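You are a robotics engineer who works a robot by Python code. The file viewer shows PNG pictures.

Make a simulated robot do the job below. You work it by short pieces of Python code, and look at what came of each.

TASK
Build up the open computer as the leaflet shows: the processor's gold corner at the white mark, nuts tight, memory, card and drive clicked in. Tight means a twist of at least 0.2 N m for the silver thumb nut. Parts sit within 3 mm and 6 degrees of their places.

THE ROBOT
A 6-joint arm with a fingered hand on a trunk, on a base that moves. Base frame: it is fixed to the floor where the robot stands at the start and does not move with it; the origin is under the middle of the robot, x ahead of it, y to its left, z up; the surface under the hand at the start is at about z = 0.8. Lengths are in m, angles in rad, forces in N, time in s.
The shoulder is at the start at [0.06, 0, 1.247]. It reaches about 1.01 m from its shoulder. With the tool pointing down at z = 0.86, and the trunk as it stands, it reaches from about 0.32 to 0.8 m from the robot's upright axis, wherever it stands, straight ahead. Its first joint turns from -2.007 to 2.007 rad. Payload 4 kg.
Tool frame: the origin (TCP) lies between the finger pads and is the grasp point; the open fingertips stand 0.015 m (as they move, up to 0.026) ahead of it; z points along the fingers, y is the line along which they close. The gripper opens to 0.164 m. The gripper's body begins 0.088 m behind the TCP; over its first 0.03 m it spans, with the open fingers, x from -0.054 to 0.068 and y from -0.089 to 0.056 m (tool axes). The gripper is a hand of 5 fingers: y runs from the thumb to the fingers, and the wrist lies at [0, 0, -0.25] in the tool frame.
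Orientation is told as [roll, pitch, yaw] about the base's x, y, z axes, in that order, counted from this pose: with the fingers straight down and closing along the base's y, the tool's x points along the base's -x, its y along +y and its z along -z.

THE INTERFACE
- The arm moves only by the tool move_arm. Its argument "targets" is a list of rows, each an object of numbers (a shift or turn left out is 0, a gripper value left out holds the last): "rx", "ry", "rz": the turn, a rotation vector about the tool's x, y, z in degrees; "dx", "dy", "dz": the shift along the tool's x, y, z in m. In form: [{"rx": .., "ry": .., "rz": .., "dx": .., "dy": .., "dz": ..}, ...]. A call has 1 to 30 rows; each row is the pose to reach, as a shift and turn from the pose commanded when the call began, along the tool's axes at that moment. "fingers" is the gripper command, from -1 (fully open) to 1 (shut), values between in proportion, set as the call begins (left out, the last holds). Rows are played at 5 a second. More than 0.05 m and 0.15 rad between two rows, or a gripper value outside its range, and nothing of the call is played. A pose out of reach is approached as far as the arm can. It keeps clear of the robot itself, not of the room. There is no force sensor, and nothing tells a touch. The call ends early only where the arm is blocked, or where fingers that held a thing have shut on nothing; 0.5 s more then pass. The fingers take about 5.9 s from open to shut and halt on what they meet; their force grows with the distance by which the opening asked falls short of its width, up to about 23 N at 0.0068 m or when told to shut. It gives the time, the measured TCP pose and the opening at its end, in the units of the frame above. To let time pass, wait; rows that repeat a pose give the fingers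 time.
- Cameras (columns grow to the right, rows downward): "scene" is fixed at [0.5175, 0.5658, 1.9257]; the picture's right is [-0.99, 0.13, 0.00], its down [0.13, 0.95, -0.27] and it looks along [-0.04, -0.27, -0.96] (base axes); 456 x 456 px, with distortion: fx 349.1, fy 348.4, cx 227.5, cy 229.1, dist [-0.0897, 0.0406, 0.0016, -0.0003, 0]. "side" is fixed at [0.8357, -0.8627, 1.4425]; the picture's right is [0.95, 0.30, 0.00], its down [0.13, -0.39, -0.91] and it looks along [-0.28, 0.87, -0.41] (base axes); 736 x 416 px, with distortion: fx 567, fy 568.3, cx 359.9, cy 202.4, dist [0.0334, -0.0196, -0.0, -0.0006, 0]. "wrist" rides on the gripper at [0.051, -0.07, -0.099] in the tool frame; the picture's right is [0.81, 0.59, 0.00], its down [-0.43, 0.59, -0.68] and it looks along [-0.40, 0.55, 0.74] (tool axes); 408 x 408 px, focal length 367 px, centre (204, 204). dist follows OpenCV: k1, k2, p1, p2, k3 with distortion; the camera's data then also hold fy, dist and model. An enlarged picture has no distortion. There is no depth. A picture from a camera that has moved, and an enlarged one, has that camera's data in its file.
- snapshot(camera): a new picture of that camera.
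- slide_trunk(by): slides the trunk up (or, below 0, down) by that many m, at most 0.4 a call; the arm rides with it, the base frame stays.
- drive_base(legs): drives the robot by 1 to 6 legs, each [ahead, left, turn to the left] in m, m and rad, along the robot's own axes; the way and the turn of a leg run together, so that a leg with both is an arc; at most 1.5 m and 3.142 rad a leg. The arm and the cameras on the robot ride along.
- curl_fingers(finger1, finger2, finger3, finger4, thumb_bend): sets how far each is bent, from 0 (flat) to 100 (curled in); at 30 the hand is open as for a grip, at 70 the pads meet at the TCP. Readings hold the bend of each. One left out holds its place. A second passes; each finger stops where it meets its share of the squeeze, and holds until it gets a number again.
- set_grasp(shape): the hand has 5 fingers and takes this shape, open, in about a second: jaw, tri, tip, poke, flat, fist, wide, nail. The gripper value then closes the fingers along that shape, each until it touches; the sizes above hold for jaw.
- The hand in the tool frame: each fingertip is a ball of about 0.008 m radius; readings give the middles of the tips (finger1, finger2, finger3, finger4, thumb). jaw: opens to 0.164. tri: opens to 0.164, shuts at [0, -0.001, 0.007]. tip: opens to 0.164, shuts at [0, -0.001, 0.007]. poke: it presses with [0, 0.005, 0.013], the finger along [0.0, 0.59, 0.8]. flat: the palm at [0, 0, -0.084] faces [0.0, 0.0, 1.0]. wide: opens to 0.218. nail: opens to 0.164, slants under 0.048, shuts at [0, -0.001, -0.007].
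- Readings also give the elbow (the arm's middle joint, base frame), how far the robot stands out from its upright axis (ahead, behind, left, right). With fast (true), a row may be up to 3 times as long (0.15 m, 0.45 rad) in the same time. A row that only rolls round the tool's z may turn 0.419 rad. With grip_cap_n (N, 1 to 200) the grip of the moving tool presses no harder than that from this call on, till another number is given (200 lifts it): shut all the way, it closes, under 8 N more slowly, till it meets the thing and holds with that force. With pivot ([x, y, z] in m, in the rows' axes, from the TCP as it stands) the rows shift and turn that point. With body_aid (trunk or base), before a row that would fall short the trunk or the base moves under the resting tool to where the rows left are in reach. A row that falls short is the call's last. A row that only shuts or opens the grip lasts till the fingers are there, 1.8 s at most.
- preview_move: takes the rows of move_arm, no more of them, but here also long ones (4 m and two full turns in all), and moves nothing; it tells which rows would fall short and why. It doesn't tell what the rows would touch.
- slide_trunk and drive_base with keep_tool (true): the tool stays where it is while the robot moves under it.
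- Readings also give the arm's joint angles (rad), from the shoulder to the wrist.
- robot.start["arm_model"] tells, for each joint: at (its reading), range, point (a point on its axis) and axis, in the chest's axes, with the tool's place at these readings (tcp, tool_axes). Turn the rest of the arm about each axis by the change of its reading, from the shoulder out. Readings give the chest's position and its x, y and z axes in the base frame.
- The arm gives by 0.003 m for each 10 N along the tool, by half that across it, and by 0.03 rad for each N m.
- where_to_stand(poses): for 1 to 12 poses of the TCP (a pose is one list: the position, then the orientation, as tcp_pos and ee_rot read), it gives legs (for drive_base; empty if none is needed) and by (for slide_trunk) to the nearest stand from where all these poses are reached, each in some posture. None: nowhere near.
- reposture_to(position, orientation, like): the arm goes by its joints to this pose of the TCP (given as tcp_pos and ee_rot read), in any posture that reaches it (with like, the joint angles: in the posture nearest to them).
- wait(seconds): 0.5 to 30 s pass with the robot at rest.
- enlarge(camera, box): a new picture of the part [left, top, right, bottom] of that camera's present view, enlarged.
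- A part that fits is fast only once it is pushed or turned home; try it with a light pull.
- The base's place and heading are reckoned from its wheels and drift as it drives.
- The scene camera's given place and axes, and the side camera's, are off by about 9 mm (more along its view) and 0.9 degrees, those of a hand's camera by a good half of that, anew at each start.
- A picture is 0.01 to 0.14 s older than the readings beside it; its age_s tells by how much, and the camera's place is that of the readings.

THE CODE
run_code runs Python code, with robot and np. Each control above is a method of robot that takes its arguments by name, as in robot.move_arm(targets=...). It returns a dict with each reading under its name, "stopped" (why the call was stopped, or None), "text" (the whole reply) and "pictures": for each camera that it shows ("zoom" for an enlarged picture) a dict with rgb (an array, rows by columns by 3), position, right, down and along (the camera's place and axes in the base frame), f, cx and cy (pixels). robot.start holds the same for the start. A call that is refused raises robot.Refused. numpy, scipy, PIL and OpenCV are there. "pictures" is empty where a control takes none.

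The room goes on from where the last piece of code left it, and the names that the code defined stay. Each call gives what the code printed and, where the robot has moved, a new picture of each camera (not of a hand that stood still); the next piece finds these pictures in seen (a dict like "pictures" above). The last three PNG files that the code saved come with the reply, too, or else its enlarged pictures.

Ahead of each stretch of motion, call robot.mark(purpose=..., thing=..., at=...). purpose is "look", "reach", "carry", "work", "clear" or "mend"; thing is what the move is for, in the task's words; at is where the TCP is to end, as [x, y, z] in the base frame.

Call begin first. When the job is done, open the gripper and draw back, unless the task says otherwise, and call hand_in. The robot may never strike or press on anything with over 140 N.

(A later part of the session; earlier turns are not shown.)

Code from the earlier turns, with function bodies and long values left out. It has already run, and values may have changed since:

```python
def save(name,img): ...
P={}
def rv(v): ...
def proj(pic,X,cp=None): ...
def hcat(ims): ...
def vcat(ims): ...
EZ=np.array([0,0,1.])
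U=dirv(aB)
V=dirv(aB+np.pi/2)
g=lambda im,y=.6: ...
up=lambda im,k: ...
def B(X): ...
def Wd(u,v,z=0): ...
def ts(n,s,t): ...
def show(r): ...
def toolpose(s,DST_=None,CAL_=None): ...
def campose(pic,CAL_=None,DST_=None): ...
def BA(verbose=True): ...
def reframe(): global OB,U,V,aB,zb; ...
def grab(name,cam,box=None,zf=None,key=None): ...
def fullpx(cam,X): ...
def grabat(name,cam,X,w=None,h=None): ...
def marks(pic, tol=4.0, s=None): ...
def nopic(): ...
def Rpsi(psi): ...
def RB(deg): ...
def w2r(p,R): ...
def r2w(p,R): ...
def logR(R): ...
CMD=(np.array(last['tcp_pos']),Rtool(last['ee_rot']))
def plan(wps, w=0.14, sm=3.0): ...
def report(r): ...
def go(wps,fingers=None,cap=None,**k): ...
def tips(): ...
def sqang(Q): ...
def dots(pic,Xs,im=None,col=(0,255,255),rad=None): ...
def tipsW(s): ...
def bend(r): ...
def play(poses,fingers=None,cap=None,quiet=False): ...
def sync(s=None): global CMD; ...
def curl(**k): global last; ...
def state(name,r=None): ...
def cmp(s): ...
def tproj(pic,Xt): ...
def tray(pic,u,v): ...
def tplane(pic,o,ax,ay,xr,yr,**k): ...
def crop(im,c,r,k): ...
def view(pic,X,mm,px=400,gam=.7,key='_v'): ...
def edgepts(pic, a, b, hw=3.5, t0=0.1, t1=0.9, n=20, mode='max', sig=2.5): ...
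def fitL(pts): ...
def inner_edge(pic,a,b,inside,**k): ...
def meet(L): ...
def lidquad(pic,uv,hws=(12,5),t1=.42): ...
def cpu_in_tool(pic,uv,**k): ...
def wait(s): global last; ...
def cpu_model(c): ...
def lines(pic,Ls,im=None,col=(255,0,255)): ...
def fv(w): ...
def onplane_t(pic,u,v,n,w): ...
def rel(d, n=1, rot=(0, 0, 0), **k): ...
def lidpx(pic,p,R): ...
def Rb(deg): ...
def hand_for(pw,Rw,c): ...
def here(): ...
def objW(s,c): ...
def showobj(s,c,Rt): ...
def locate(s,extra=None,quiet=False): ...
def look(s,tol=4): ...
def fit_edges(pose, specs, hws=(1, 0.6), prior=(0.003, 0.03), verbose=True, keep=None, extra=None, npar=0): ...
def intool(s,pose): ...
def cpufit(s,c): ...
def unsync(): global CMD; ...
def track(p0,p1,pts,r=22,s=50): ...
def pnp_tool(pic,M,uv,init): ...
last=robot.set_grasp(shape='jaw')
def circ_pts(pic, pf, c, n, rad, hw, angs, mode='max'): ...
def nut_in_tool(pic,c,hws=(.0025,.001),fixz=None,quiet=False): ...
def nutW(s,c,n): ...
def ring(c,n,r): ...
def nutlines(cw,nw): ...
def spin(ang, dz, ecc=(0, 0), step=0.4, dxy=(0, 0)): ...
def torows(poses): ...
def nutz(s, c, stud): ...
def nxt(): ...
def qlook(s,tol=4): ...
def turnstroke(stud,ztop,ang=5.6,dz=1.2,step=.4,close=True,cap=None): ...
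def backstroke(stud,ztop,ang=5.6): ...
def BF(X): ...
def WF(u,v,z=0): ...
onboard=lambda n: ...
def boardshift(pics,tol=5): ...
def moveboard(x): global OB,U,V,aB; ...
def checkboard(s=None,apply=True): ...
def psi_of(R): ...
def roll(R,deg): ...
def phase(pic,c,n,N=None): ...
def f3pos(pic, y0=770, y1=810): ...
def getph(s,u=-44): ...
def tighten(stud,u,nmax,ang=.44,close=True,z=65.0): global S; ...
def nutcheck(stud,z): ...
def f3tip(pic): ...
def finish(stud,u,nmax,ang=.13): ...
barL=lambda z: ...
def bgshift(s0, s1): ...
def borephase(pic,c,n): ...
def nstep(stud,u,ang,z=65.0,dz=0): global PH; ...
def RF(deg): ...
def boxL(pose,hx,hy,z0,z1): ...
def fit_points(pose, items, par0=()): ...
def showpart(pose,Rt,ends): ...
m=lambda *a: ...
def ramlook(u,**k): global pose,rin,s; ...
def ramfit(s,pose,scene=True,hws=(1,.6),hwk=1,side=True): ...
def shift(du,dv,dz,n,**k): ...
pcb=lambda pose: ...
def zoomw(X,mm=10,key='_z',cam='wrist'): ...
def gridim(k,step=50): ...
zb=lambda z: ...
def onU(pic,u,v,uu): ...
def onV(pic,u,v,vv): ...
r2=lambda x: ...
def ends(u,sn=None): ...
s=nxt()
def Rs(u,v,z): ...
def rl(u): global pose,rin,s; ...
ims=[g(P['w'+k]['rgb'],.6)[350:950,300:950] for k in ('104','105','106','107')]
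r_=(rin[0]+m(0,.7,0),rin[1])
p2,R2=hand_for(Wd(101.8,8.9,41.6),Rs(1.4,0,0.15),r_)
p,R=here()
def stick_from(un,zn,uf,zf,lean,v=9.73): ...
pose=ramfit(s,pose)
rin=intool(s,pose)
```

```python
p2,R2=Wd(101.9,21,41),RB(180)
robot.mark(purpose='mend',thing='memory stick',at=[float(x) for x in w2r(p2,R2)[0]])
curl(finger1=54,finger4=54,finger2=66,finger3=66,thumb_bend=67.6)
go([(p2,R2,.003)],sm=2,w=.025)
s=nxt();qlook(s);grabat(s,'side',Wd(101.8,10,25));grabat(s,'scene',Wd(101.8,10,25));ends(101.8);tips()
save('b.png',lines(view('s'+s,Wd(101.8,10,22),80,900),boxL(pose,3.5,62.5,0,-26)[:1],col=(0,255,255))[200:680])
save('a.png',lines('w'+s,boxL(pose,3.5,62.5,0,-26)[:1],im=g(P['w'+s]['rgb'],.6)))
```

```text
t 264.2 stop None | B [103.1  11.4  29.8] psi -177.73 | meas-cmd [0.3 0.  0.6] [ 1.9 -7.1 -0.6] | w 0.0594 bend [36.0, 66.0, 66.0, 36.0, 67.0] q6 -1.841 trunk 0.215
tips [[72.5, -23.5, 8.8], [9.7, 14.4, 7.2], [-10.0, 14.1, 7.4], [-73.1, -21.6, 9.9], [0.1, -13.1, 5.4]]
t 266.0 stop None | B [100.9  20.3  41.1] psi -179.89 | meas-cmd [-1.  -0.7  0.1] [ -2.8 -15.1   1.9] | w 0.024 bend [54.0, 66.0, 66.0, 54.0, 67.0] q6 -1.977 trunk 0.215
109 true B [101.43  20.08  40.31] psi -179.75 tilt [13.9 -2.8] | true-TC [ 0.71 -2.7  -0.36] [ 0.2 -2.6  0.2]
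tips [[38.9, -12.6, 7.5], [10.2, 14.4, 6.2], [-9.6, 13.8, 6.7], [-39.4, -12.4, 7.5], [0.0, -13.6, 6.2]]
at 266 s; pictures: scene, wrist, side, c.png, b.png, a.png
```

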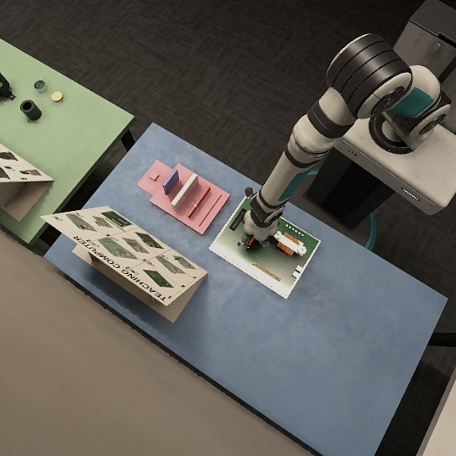

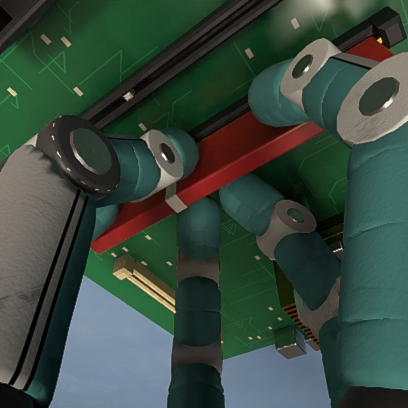

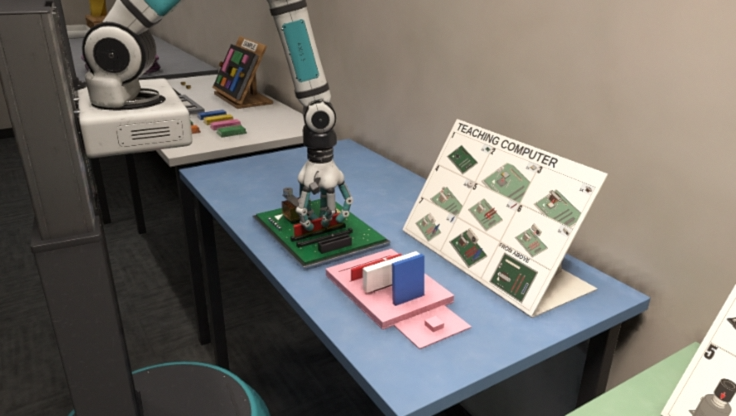

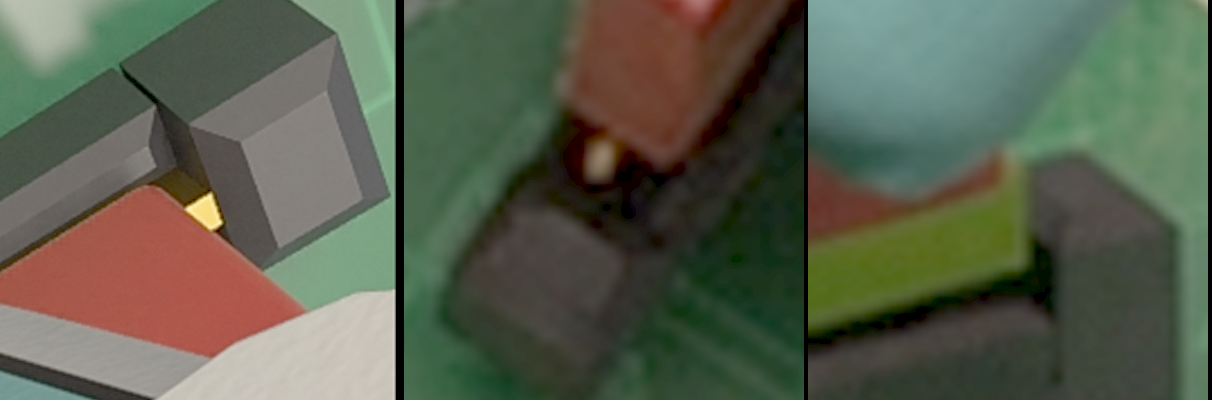

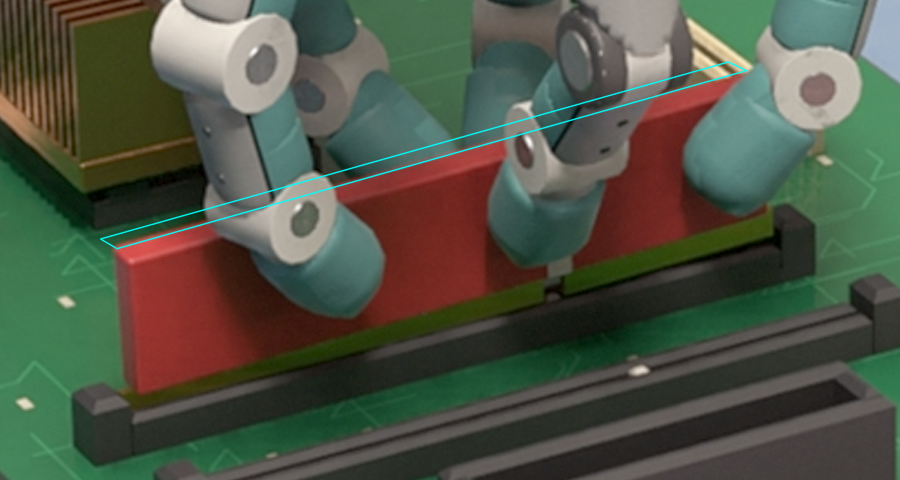

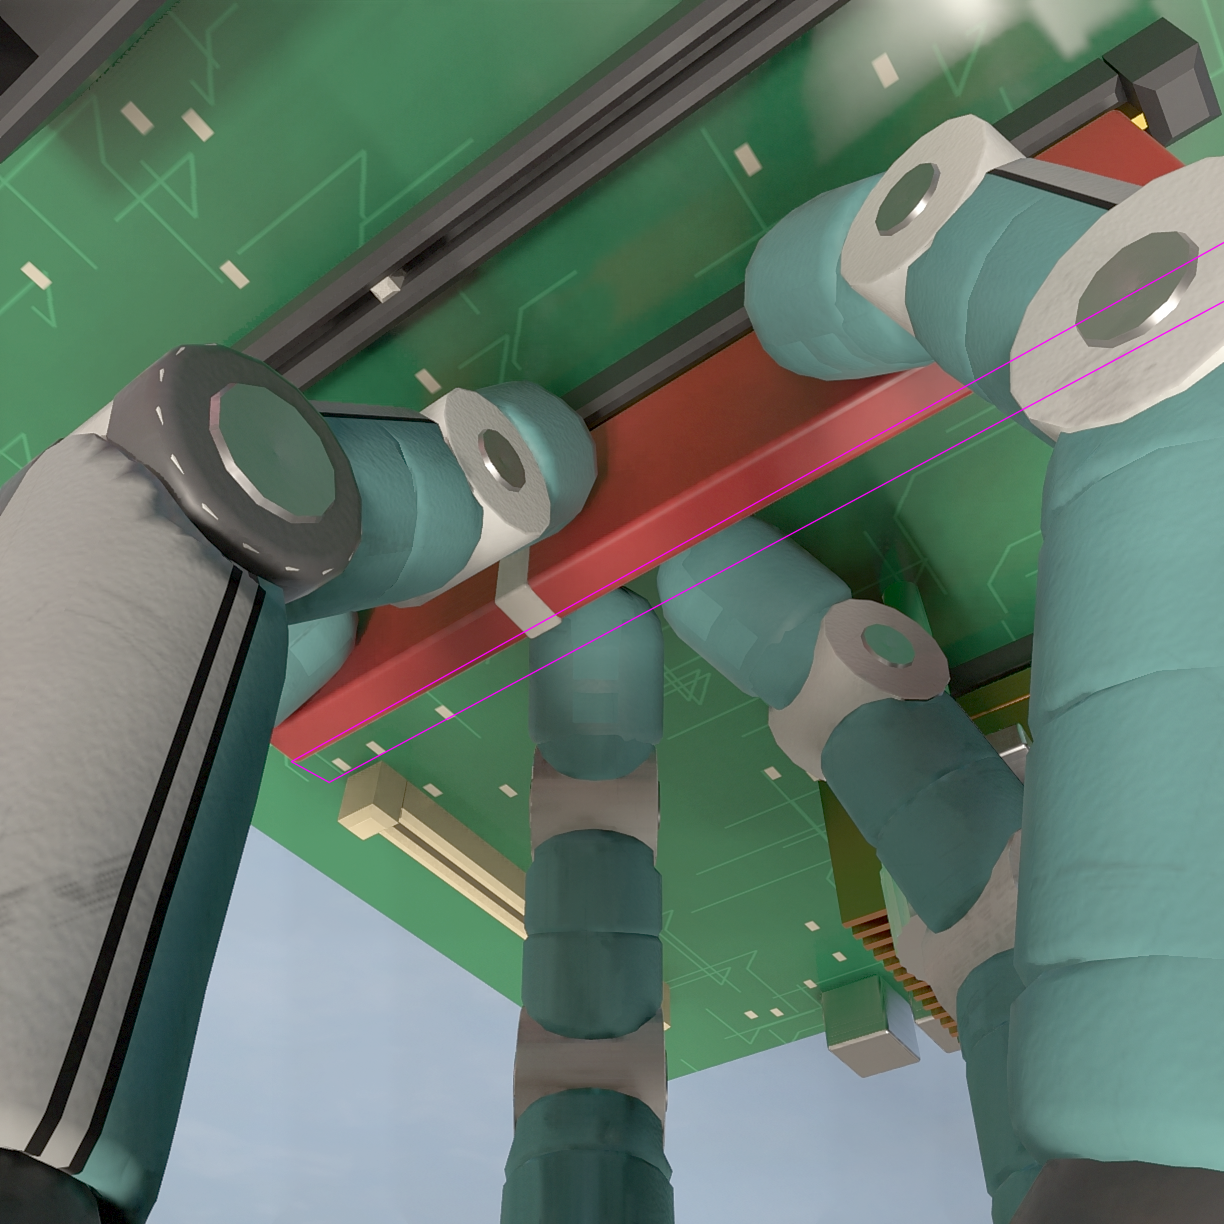

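```python
def isred(pic,X):
    c=proj(pic,X);im=P[pic]['rgb'];x,y=int(c[0]),int(c[1])
    if not(2<x<im.shape[1]-2 and 2<y<im.shape[0]-2): return False
    q=im[y-1:y+2,x-1:x+2].reshape(-1,3).mean(0);return q[0]>1.5*q[1] and q[0]>1.5*q[2]
def visible(pic,pose,a,b,inw,test,n=40,minlen=4):
    ts=np.linspace(0,1,n);ok=[test(pic,pose[0]+pose[1]@(a+(b-a)*t+inw)) for t in ts];out=[];i=0
    while i<n:
        if ok[i]:
            j=i
            while j+1<n and ok[j+1]: j+=1
            if j-i>=minlen: out.append((a+(b-a)*ts[i+1],a+(b-a)*ts[j-1]))
            i=j
        i+=1
    return out
def ramfit2(s,pose,hwk=1,hws=(1,.6),verbose=True):
    w,sd,t='w'+s,'s'+s,'t'+s;z_=-26.3;sp=[]
    E=[(w,m(3.35,-61,z_),m(3.35,61,z_),m(0,0,5),8),(w,m(-3.35,-61,-.15),m(-3.35,61,-.15),m(2,0,0),8),(w,m(-2.5,-62.5,-.4),m(2.5,-62.5,-.4),m(0,2,0),8),(w,m(-2.5,62.5,-.15),m(2.5,62.5,-.15),m(0,-2,0),8),
       (w,m(3.35,-62.5,-2),m(3.35,-62.5,-25),m(0,2,0),8),
       (sd,m(-3.35,-61,-.15),m(-3.35,61,-.15),m(3,0,0),3),(sd,m(3.35,-61,z_),m(3.35,61,z_),m(0,0,2),3),(sd,m(-3.35,-62.5,-2),m(-3.35,-62.5,-24),m(6.7,2,0),3),(sd,m(3.35,62.5,-2),m(3.35,62.5,-24),m(0,-2,0),3)]
    for pic,a,b,inw,hw in E:
        if pic in P: sp+=[(pic,a_,b_,hw*hwk,'max',0,1) for a_,b_ in visible(pic,pose,a,b,inw,isred)]
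    sp+=[(w,m(-3,v_,.15),m(3,v_,.15),7*hwk,'max',0,1) for v_,o in((22.5,25),(17.5,15)) if isred(w,pose[0]+pose[1]@m(0,o,0))]
    pose=fit_edges(pose,sp,hws=hws,verbose=verbose)
    if verbose: showpart(pose,Rb(0),[(0,-65,-32.5),(0,65,-32.5)])
    return pose
pose=ramfit2(s,stick_from(102,5.5,103.2,9.7,2.2),hwk=1.5);pose=ramfit2(s,pose);rin=intool(s,pose)
print(rin[0]*1000,np.degrees(logR(rin[1]@np.array([[0,-1,0],[-1,0,0],[0,0,-1]]))))
save('a.png',lines('w'+s,boxL(pose,3.5,62.5,0,-26.3),im=g(P['w'+s]['rgb'],.6))[:850])
```

```text
edge res mm [('w109', -0.02), ('w109', -0.01), ('w109', 0.05), ('w109', -0.03), ('w109', 0.04), ('s109', -0.02), ('s109', 0.02), ('s109', -0.07), ('s109', 0.06), ('s109', 0.1), ('s109', 0.07), ('w109', 0.06), ('w109', -0.09)]
top B [102.98   8.87  39.88] rot U,V,Z deg [ 1.73  0.8  -0.44] ends [[102.02, -55.12, 5.45], [103.05, 74.82, 9.36]]
edge res mm [('w109', -0.02), ('w109', -0.01), ('w109', 0.04), ('w109', -0.04), ('w109', 0.02), ('s109', -0.02), ('s109', 0.03), ('s109', -0.04), ('s109', 0.06), ('s109', 0.08), ('s109', 0.07), ('w109', 0.06), ('w109', -0.09)]
top B [102.97   8.88  39.87] rot U,V,Z deg [ 1.72  0.77 -0.44] ends [[102.02, -55.11, 5.44], [103.05, 74.82, 9.34]]
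[11.2082 -1.4831  0.4843] [-1.5634 -1.8803  0.7044]
at 266 s; pictures: a.png
```

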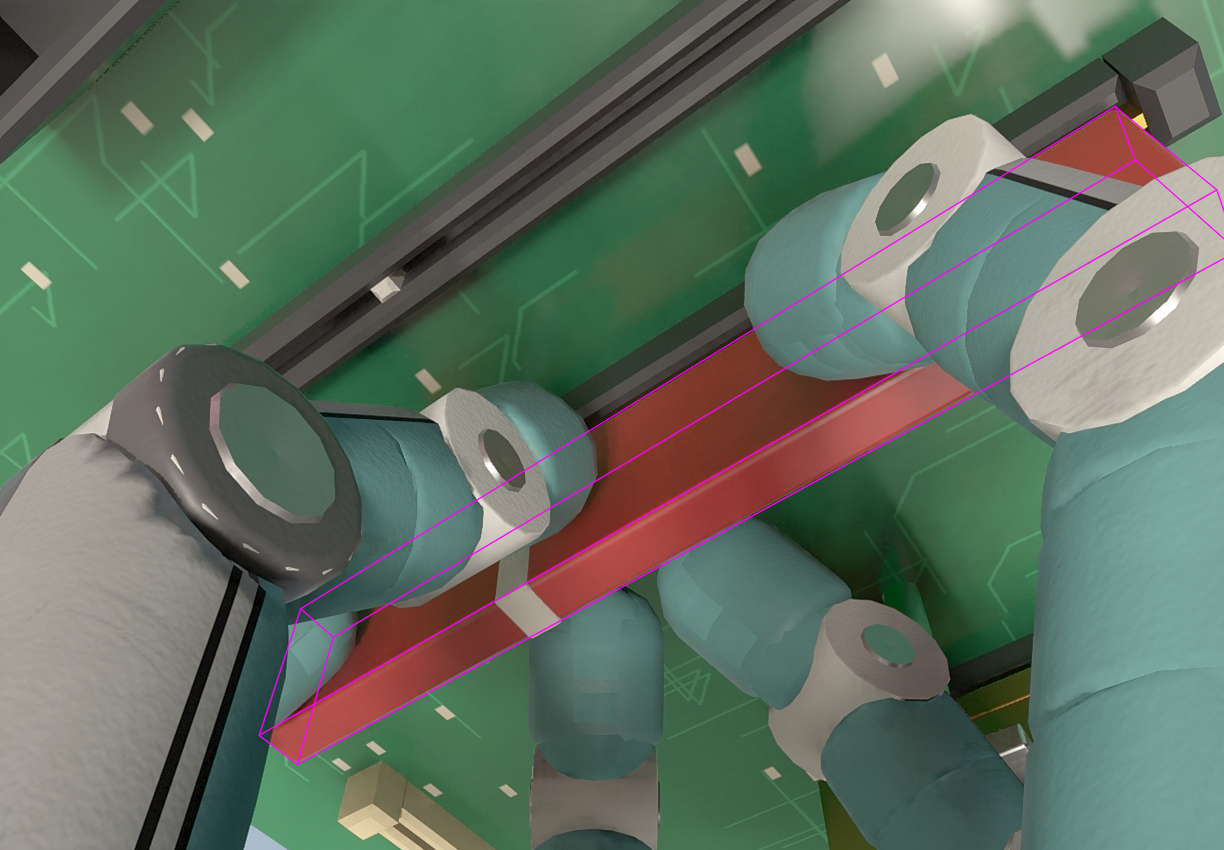

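```python
robot.mark(purpose='mend',thing='memory stick',at=[float(x) for x in CMD[0]])
curl(finger1=58.5,finger4=58.5,finger2=70.5,finger3=70.5,thumb_bend=69.6)
def rl(u,init=None):
    global s,pose,rin
    s=nxt();qlook(s);grabat(s,'side',Wd(u,10,25));grabat(s,'scene',Wd(u,10,25));ends(u);tips();old=rin
    pose=ramfit2(s,init or objW(s,rin),hwk=2.2,hws=(1,.6,.4),verbose=False)
    pose=ramfit2(s,pose);rin=intool(s,pose)
    print('moved in hand',np.round((rin[0]-old[0])*1000,2),np.round(np.degrees(logR(rin[1]@old[1].T)),2))
    save('b.png',lines(view('s'+s,Wd(u,10,22),80,900),boxL(pose,3.5,62.5,0,-26)[:1],col=(0,255,255))[230:680])
rl(101.8)
```

```text
t 267.2 stop None | B [100.4  20.5  41.6] psi -179.89 | meas-cmd [-1.   0.4  1.3] [-0.1 -1.2 -2.4] | w 0.0155 bend [58.0, 67.0, 67.0, 59.0, 69.0] q6 -1.981 trunk 0.215
tips [[29.9, -10.6, 6.7], [5.6, 8.9, 8.9], [-6.1, 9.6, 8.5], [-30.2, -9.5, 6.5], [-0.1, -10.3, 6.6]]
110 true B [101.46  20.48  41.13] psi -179.78 tilt [13.1 -2.9] | true-TC [ 0.74 -2.29  0.46] [ 0.  -1.8 -0.4]
tips [[29.9, -10.6, 6.7], [5.6, 8.9, 8.9], [-6.1, 9.6, 8.5], [-30.2, -9.5, 6.5], [-0.1, -10.3, 6.6]]
edge res mm [('w110', -0.01), ('w110', 0.02), ('w110', 0.04), ('w110', 0.01), ('s110', -0.01), ('s110', 0.11), ('s110', 0.09), ('s110', 0.01), ('s110', 0.11), ('s110', 0.01), ('w110', 0.03), ('w110', -0.09)]
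top B [102.41   8.94  39.79] rot U,V,Z deg [ 1.56 -0.19 -0.32] ends [[102.16, -55.15, 5.54], [102.87, 74.8, 9.07]]
moved in hand [0.33 0.6  0.9 ] [ 1.01  0.16 -0.14]
at 267 s; pictures: scene, wrist, side, c.png, b.png
```

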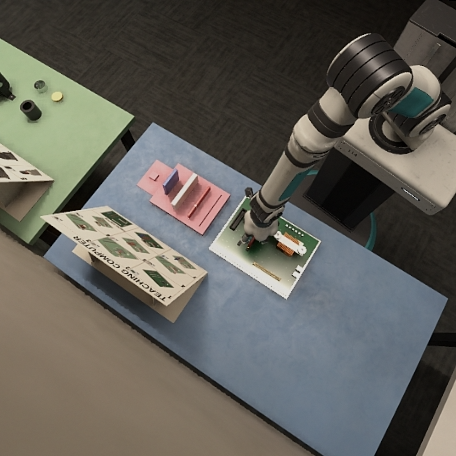

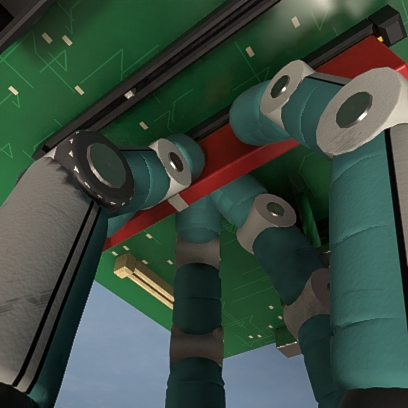

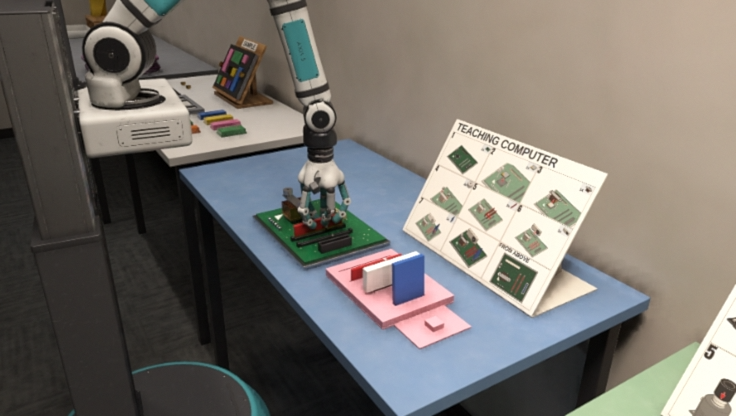

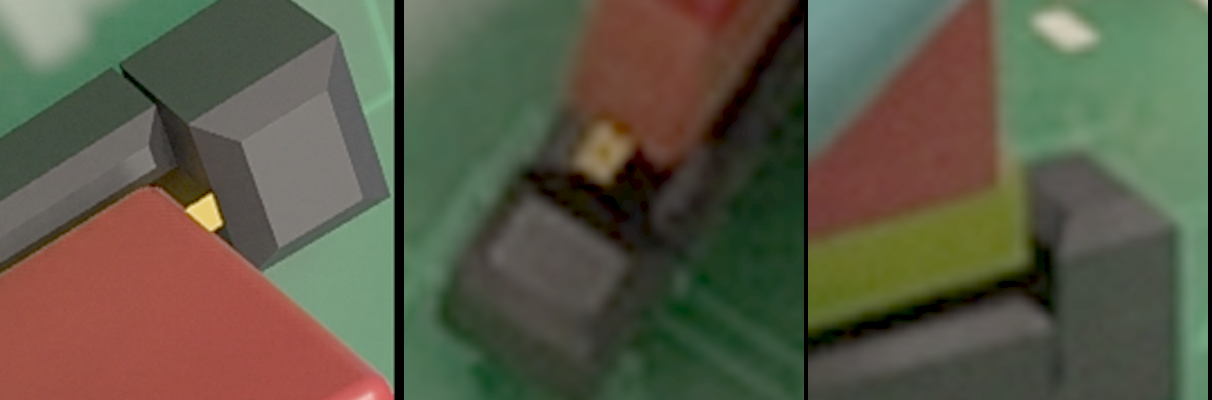

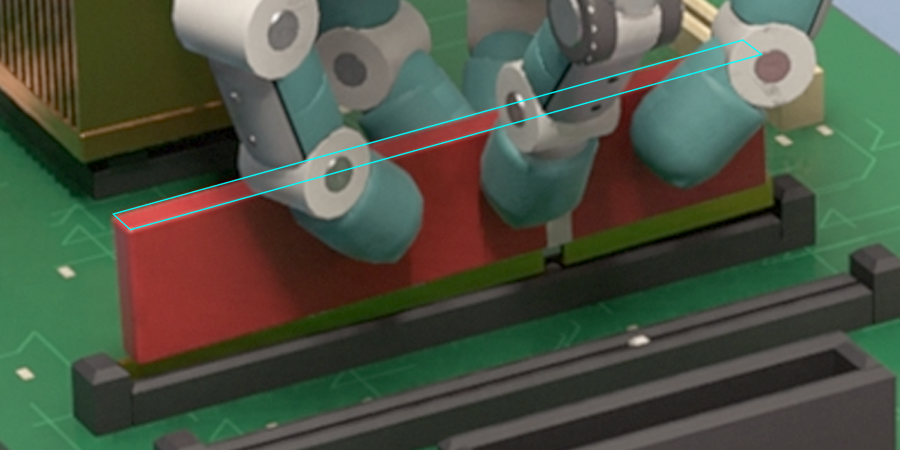

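```python
p2,R2=hand_for(Wd(101.9,9.7,37.8),Rs(-.2,0,.25),rin)
p3,R3=hand_for(Wd(101.9,9.2,35.0),Rs(-.2,0,.25),rin)
robot.mark(purpose='work',thing='memory stick',at=[float(x) for x in w2r(p3,R3)[0]])
go([(p2,R2,.0007),(p3,R3,.001)],sm=1.5,w=.01)
rl(101.8,init=stick_from(102,5.3,102.3,6,0))
```

```text
t 268.8 stop None | B [101.7  21.6  38.3] psi -179.53 | meas-cmd [0.9 0.8 2.3] [ 8.6  0.8 -5.9] | w 0.0145 bend [59.0, 68.0, 68.0, 59.0, 69.0] q6 -1.967 trunk 0.215
111 true B [101.45  21.02  38.27] psi -179.40 tilt [  8.  -25.7] | true-TC [ 1.35 -2.03  2.74] [ 7.8  0.2 -3.9]
tips [[30.7, -10.1, 5.8], [6.0, 8.1, 7.4], [-6.3, 8.0, 8.2], [-29.4, -11.0, 6.0], [-0.1, -10.3, 6.6]]
edge res mm [('w111', 0.0), ('w111', 0.02), ('w111', 0.05), ('w111', 0.09), ('w111', 0.03), ('s111', 0.05), ('s111', -0.01), ('s111', 0.08), ('s111', -0.17), ('s111', 0.21), ('s111', -0.2), ('w111', -0.0), ('w111', -0.1)]
top B [103.1    9.14  39.55] rot U,V,Z deg [ 1.13  1.42 -0.02] ends [[102.25, -55.21, 5.77], [102.33, 74.77, 8.35]]
moved in hand [ 0.39 -0.65 -2.34] [-1.3  -0.9   0.04]
at 269 s; pictures: scene, wrist, side, c.png, b.png
```

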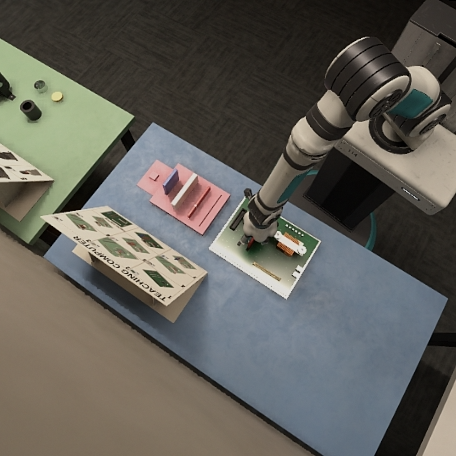

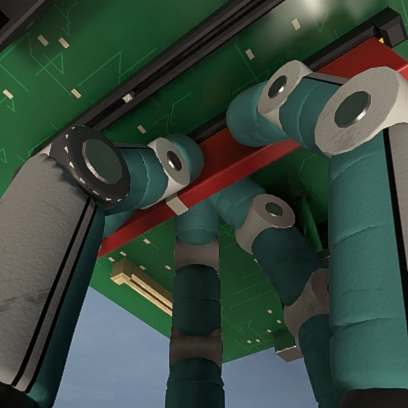

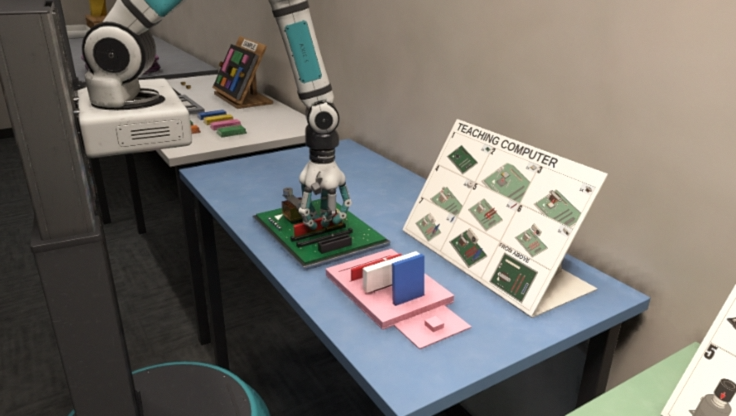

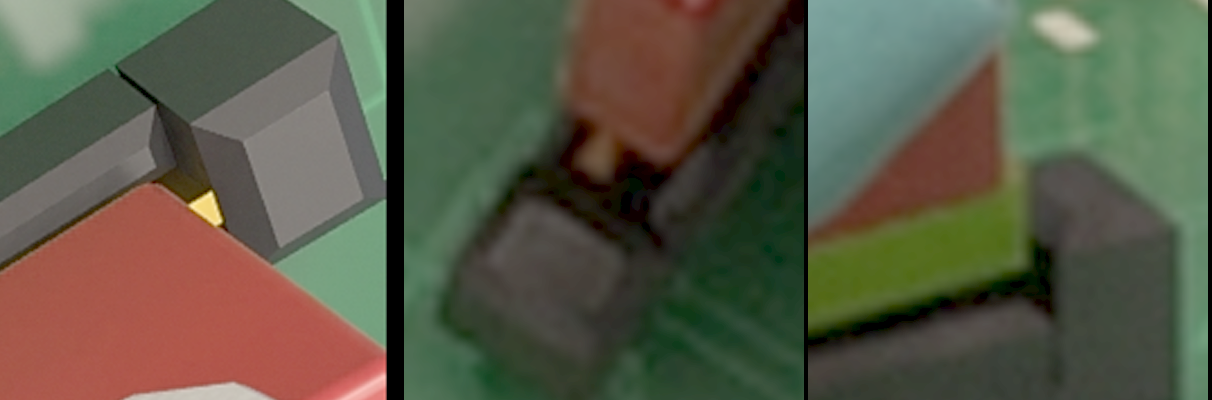

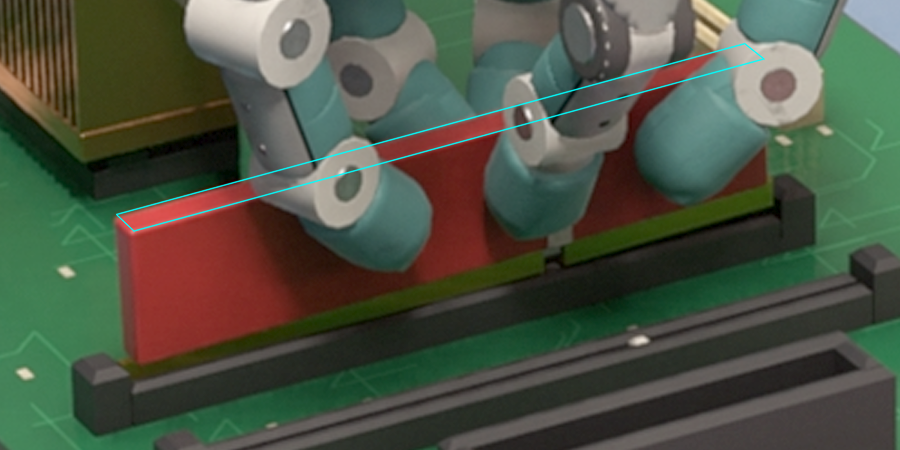

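```python
p,R=here();R2=rv(EZ*np.radians(.5))@R;d=-U*.0008
robot.mark(purpose='work',thing='memory stick',at=[float(x) for x in w2r(p+d,R2)[0]])
go([(p+EZ*.003,R,.0015),(p+EZ*.0042+d,R2,.0005),(p+d+EZ*.0005,R2,.001)],sm=1.2,w=.01)
rl(101.8,init=stick_from(102,5.5,102.3,7.5,0))
```

```text
t 271.1 stop None | B [100.8  22.2  38. ] psi -178.73 | meas-cmd [ 0.1  1.2 -0.8] [-2.1 -1.3  2.9] | w 0.0148 bend [59.0, 68.0, 68.0, 59.0, 69.0] q6 -1.97 trunk 0.215
112 true B [100.44  21.69  38.38] psi -178.75 tilt [  8.2 -29.5] | true-TC [ 1.14 -1.36  2.35] [ 3.9  0.3 -1.4]
tips [[29.6, -9.4, 5.6], [5.4, 9.2, 7.6], [-6.3, 8.0, 8.2], [-29.4, -11.0, 6.0], [-0.1, -10.3, 6.6]]
edge res mm [('w112', -0.01), ('w112', 0.02), ('w112', 0.02), ('w112', 0.3), ('w112', 0.01), ('s112', 0.03), ('s112', 0.01), ('s112', 0.05), ('s112', 0.02), ('s112', 0.17), ('s112', -0.06), ('w112', 0.01), ('w112', -0.09)]
top B [101.18   9.1   39.6 ] rot U,V,Z deg [ 1.31 -2.17 -0.12] ends [[102.3, -55.14, 5.65], [102.52, 74.82, 8.62]]
moved in hand [0.71 1.06 0.11] [ 3.58 -0.33  0.88]
at 271 s; pictures: scene, wrist, side, c.png, b.png
```

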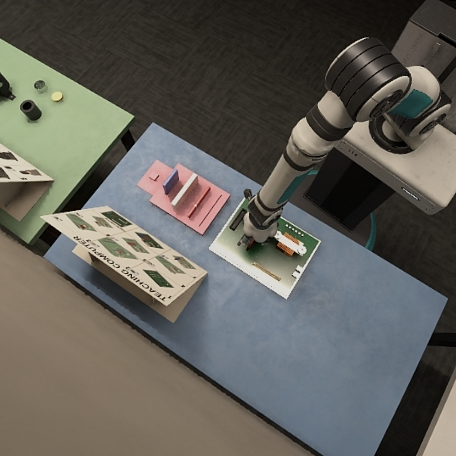

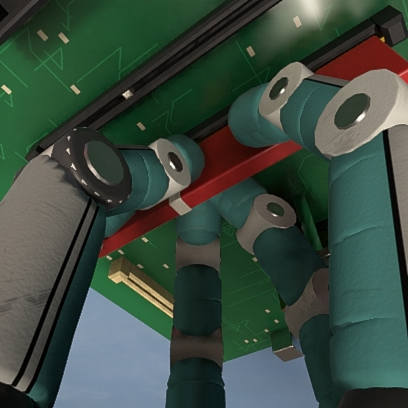

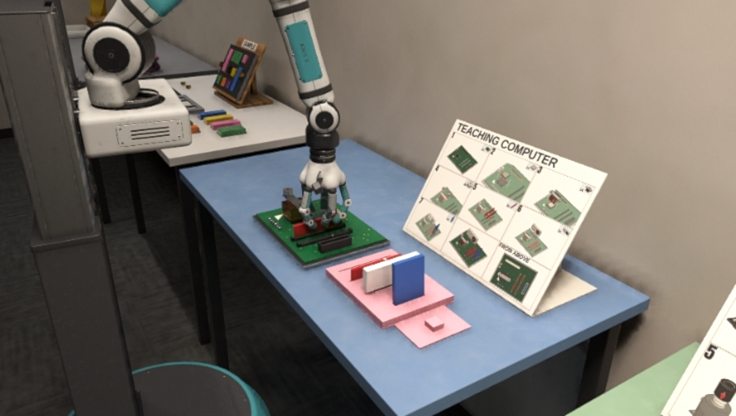

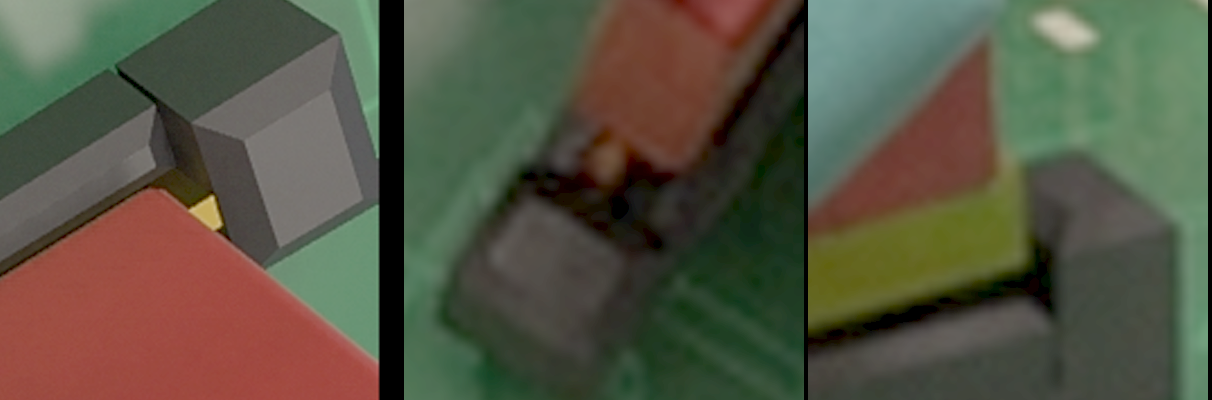

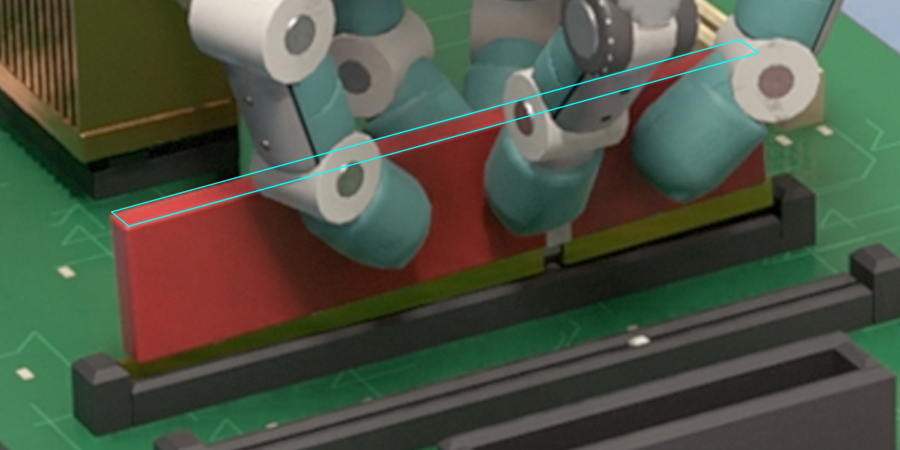

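```python
def avg(key,cam,X,n=6):
    acc=[]
    for i in range(n): k=grabat('_m',cam,X);acc.append(P[k]['rgb'].astype(float))
    P[key]=dict(P[k],rgb=np.clip(np.mean(acc,0),0,255).astype(np.uint8),st=s);return key
avg('ta','scene',Wd(101.8,40,15));avg('sa','side',Wd(101.8,10,25))
def slotL(u):
    L=[]
    for du,z in((-4.5,6.5),(-1.1,6.5),(1.1,6.5),(4.5,6.5)): L.append([Wd(u+du,-55,z),Wd(u+du,75,z)])
    L+=boxL((Wd(u,78.9,0),Rb(0)),4.5,3.5,10,10)[:1]+boxL((Wd(u,78.9,0),Rb(0)),3,2,11.5,11.5)[:1]
    return L
pc=lambda x:[pose[0]+pose[1]@m(x,v_,z_) for v_,z_ in((-65,-33),(65,-33),(65,-27.2),(62.5,-27.2))]
ka=view('ta',Wd(101.8,68,18),18,700,gam=.45,key='_a');kb=view('sa',Wd(101.8,55,12),30,700,gam=.45,key='_b')
save('a.png',vcat([hcat([P[ka]['rgb'],P[kb]['rgb']]),hcat([lines(k,[pc(.8)]+boxL(pose,3.5,62.5,0,-26.3),im=lines(k,slotL(101.8)),col=(0,255,255)) for k in(ka,kb)])]))
```

```text
at 271 s; pictures: a.png
```

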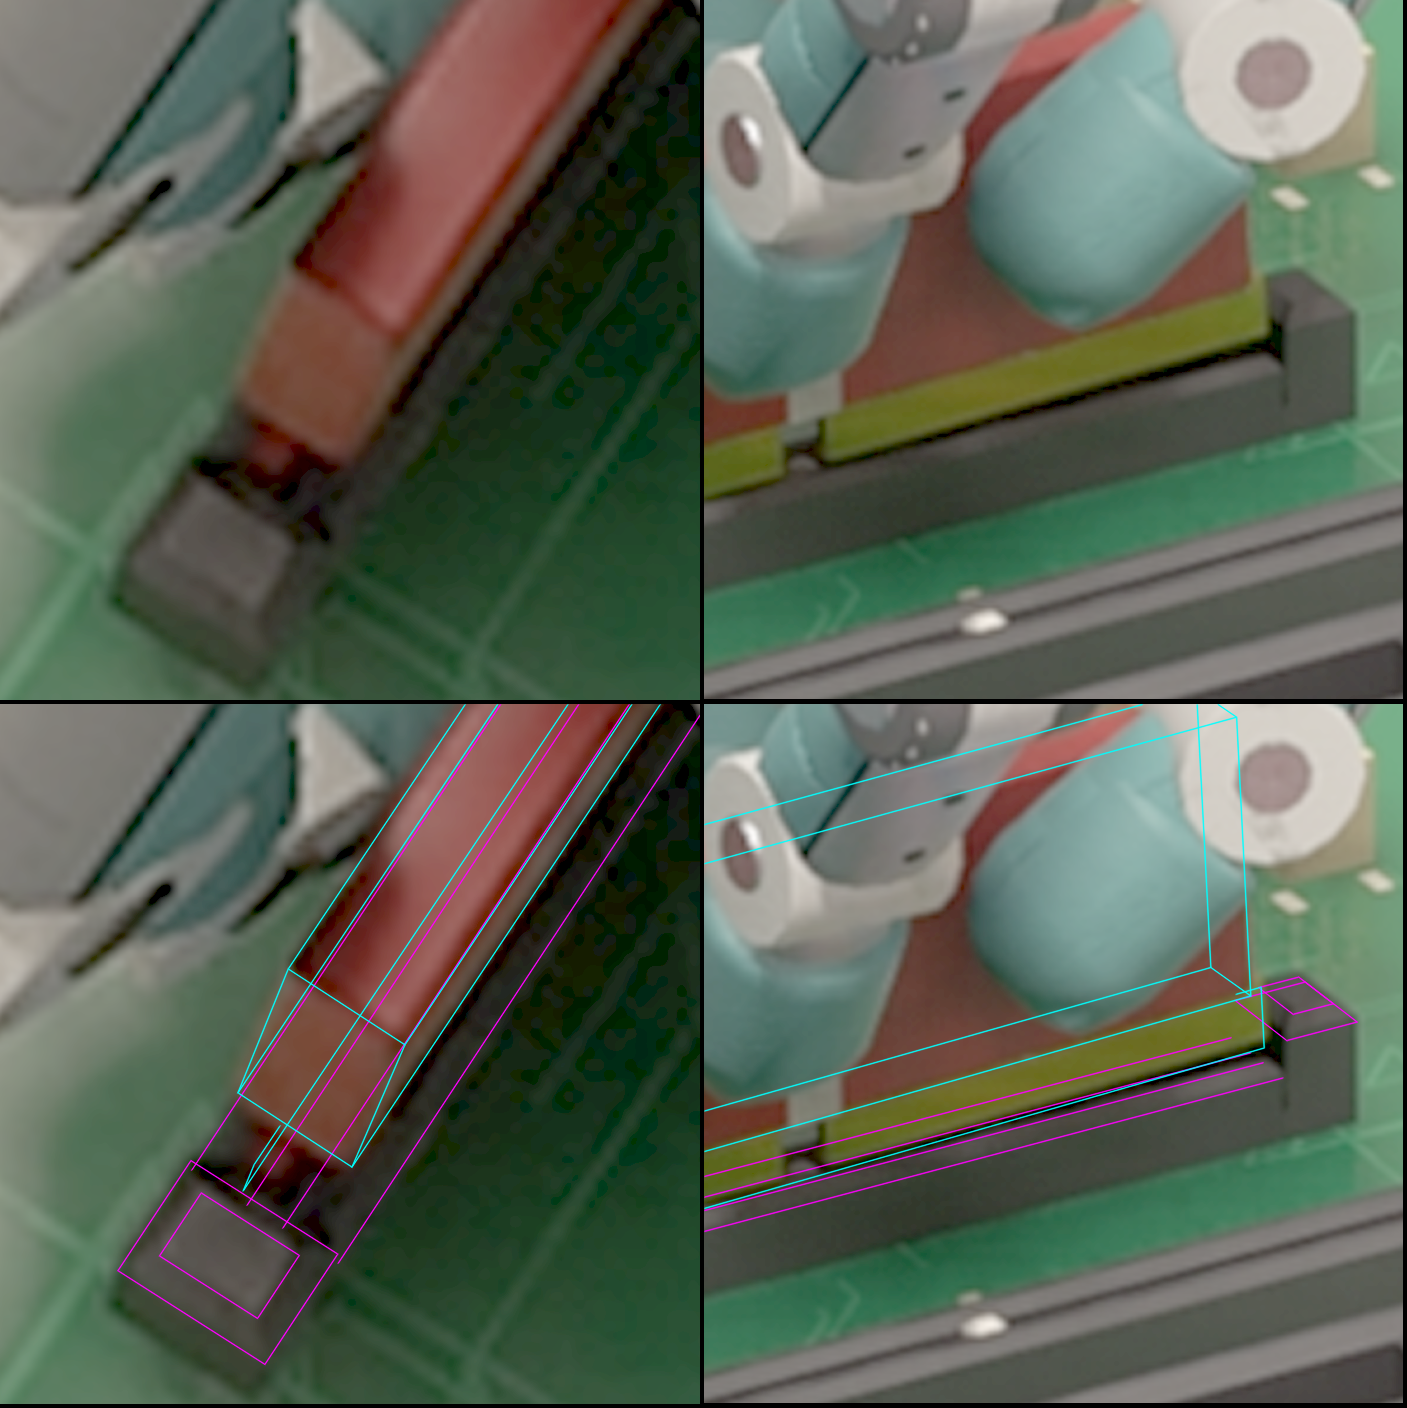

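```python
p,R=here();d=U*.0005-V*.003;R2=rv(-EZ*np.radians(.5))@R
robot.mark(purpose='mend',thing='memory stick',at=[float(x) for x in w2r(p+d+EZ*.0042,R2)[0]])
go([(p+EZ*.0036,R,.0015),(p+EZ*.0042+d,R2,.001)],sm=1.2,w=.01)
rl(101.8,init=stick_from(102,6,102.3,8,0))
```

```text
t 272.6 stop None | B [100.8  21.2  41. ] psi -179.13 | meas-cmd [-0.1  2.5 -1.6] [-0.3  0.5  2.1] | w 0.0146 bend [59.0, 68.0, 68.0, 59.0, 69.0] q6 -1.969 trunk 0.215
113 true B [100.93  20.75  39.99] psi -179.02 tilt [  7.2 -30.7] | true-TC [ 1.1   0.67 -0.25] [2.7 1.2 2.6]
tips [[29.6, -9.4, 5.6], [5.4, 9.2, 7.6], [-6.3, 8.0, 8.2], [-29.4, -11.0, 6.0], [-0.1, -10.3, 6.6]]
edge res mm [('w113', 0.0), ('w113', 0.03), ('w113', 0.03), ('w113', 0.1), ('w113', -0.01), ('s113', 0.01), ('s113', -0.05), ('s113', 0.04), ('s113', -0.11), ('s113', 0.21), ('s113', -0.18), ('w113', 0.01), ('w113', -0.09)]
top B [101.78   8.69  40.34] rot U,V,Z deg [ 1.83 -0.92  0.01] ends [[102.33, -55.23, 5.79], [102.27, 74.7, 9.95]]
moved in hand [-0.57 -0.17  0.87] [-1.17 -0.62 -0.46]
at 273 s; pictures: scene, wrist, side, c.png, b.png
```

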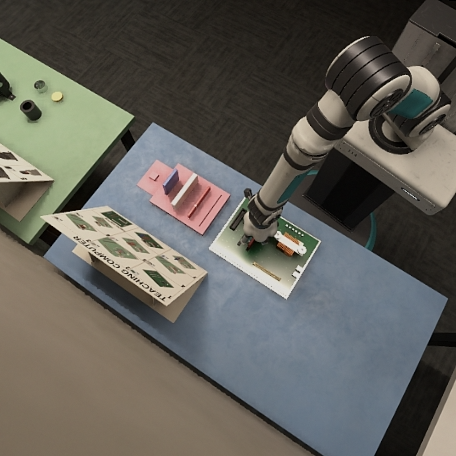

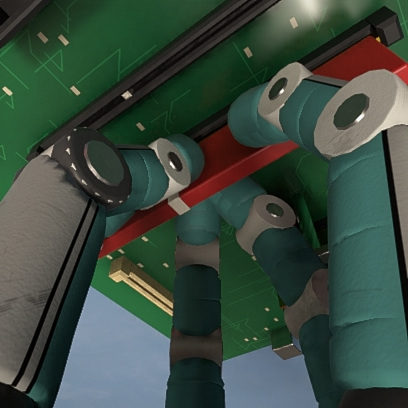

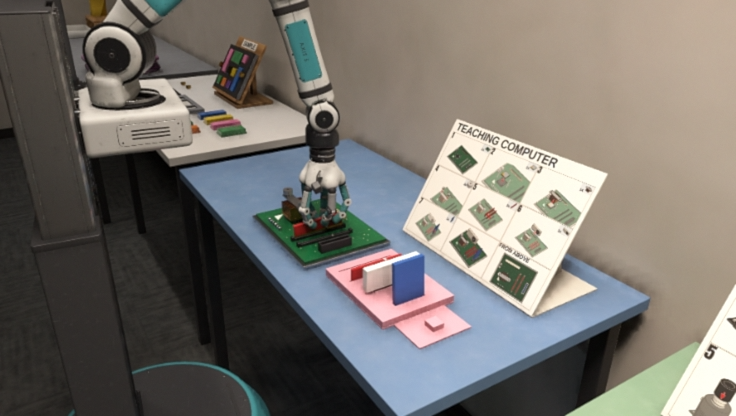

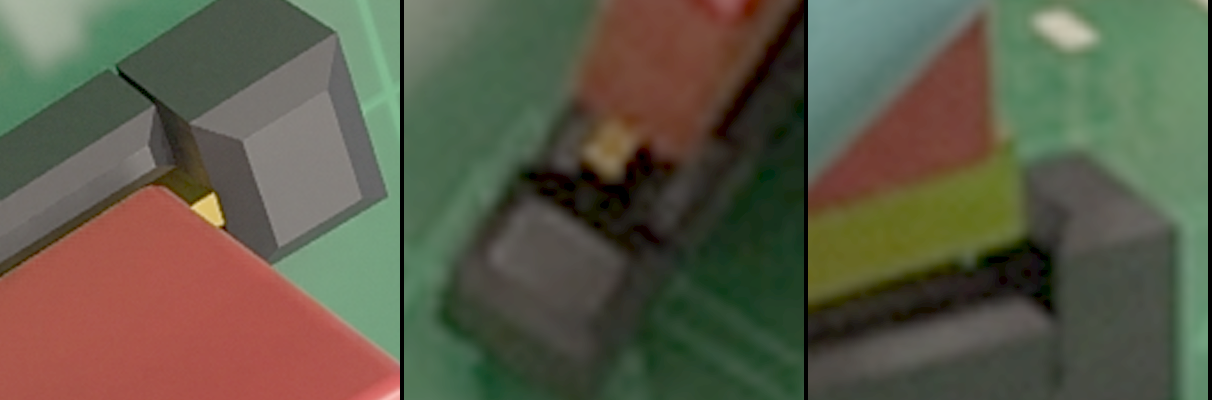

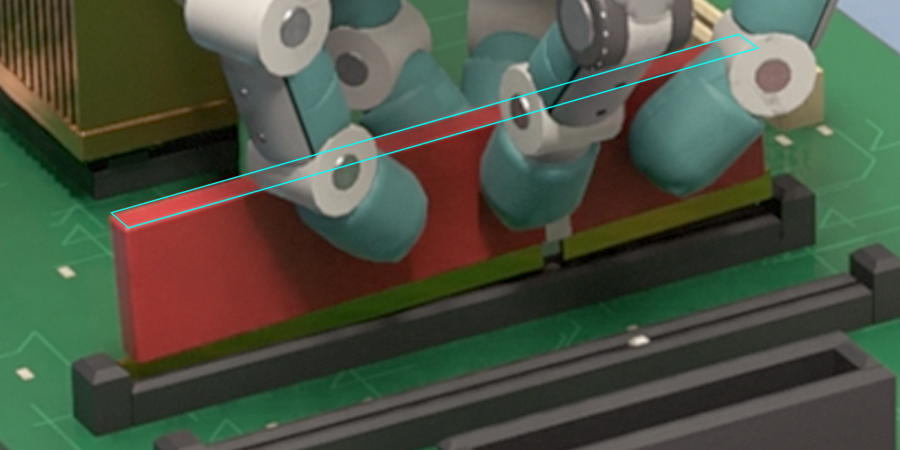

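```python
checkboard(apply=False)
p,R=here();R2=rv(-U*np.radians(1.0))@R
robot.mark(purpose='work',thing='memory stick',at=[float(x) for x in w2r(p-EZ*.006,R2)[0]])
go([(p-EZ*.006+V*.0002,R2,.001)],sm=1.2,w=.01)
rl(101.8,init=stick_from(102.2,5.5,102.3,7,0))
```

```text
['tb', 'sb'] 38 shift U,V mm, turn mrad [-0.01 -0.01  0.08] inl 1.0
board since start [-1.61 -1.29] -0.21
t 274.3 stop None | B [100.5  21.7  38.2] psi -179.19 | meas-cmd [-0.4  0.8  4.2] [ 6.3  0.5 -3. ] | w 0.0143 bend [59.0, 68.0, 68.0, 59.0, 69.0] q6 -1.955 trunk 0.215
114 true B [100.66  20.81  38.4 ] psi -179.25 tilt [  6.4 -41.2] | true-TC [0.82 0.55 4.16] [ 9.7  1.8 -1.4]
tips [[28.7, -9.8, 6.0], [5.4, 9.2, 7.6], [-6.3, 8.0, 8.2], [-29.4, -11.0, 6.0], [-0.5, -10.8, 5.6]]
edge res mm [('w114', 0.0), ('w114', 0.02), ('w114', 0.04), ('w114', 0.26), ('w114', -0.01), ('s114', 0.02), ('s114', -0.04), ('s114', 0.03), ('s114', -0.06), ('s114', 0.17), ('s114', -0.12), ('w114', 0.02), ('w114', -0.09)]
top B [101.35   8.96  39.81] rot U,V,Z deg [ 1.41 -1.66  0.03] ends [[102.35, -55.22, 5.74], [102.23, 74.74, 8.93]]
moved in hand [-0.16  0.11 -0.95] [ 0.79 -0.16 -0.21]
at 274 s; pictures: scene, wrist, side, c.png, b.png
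```

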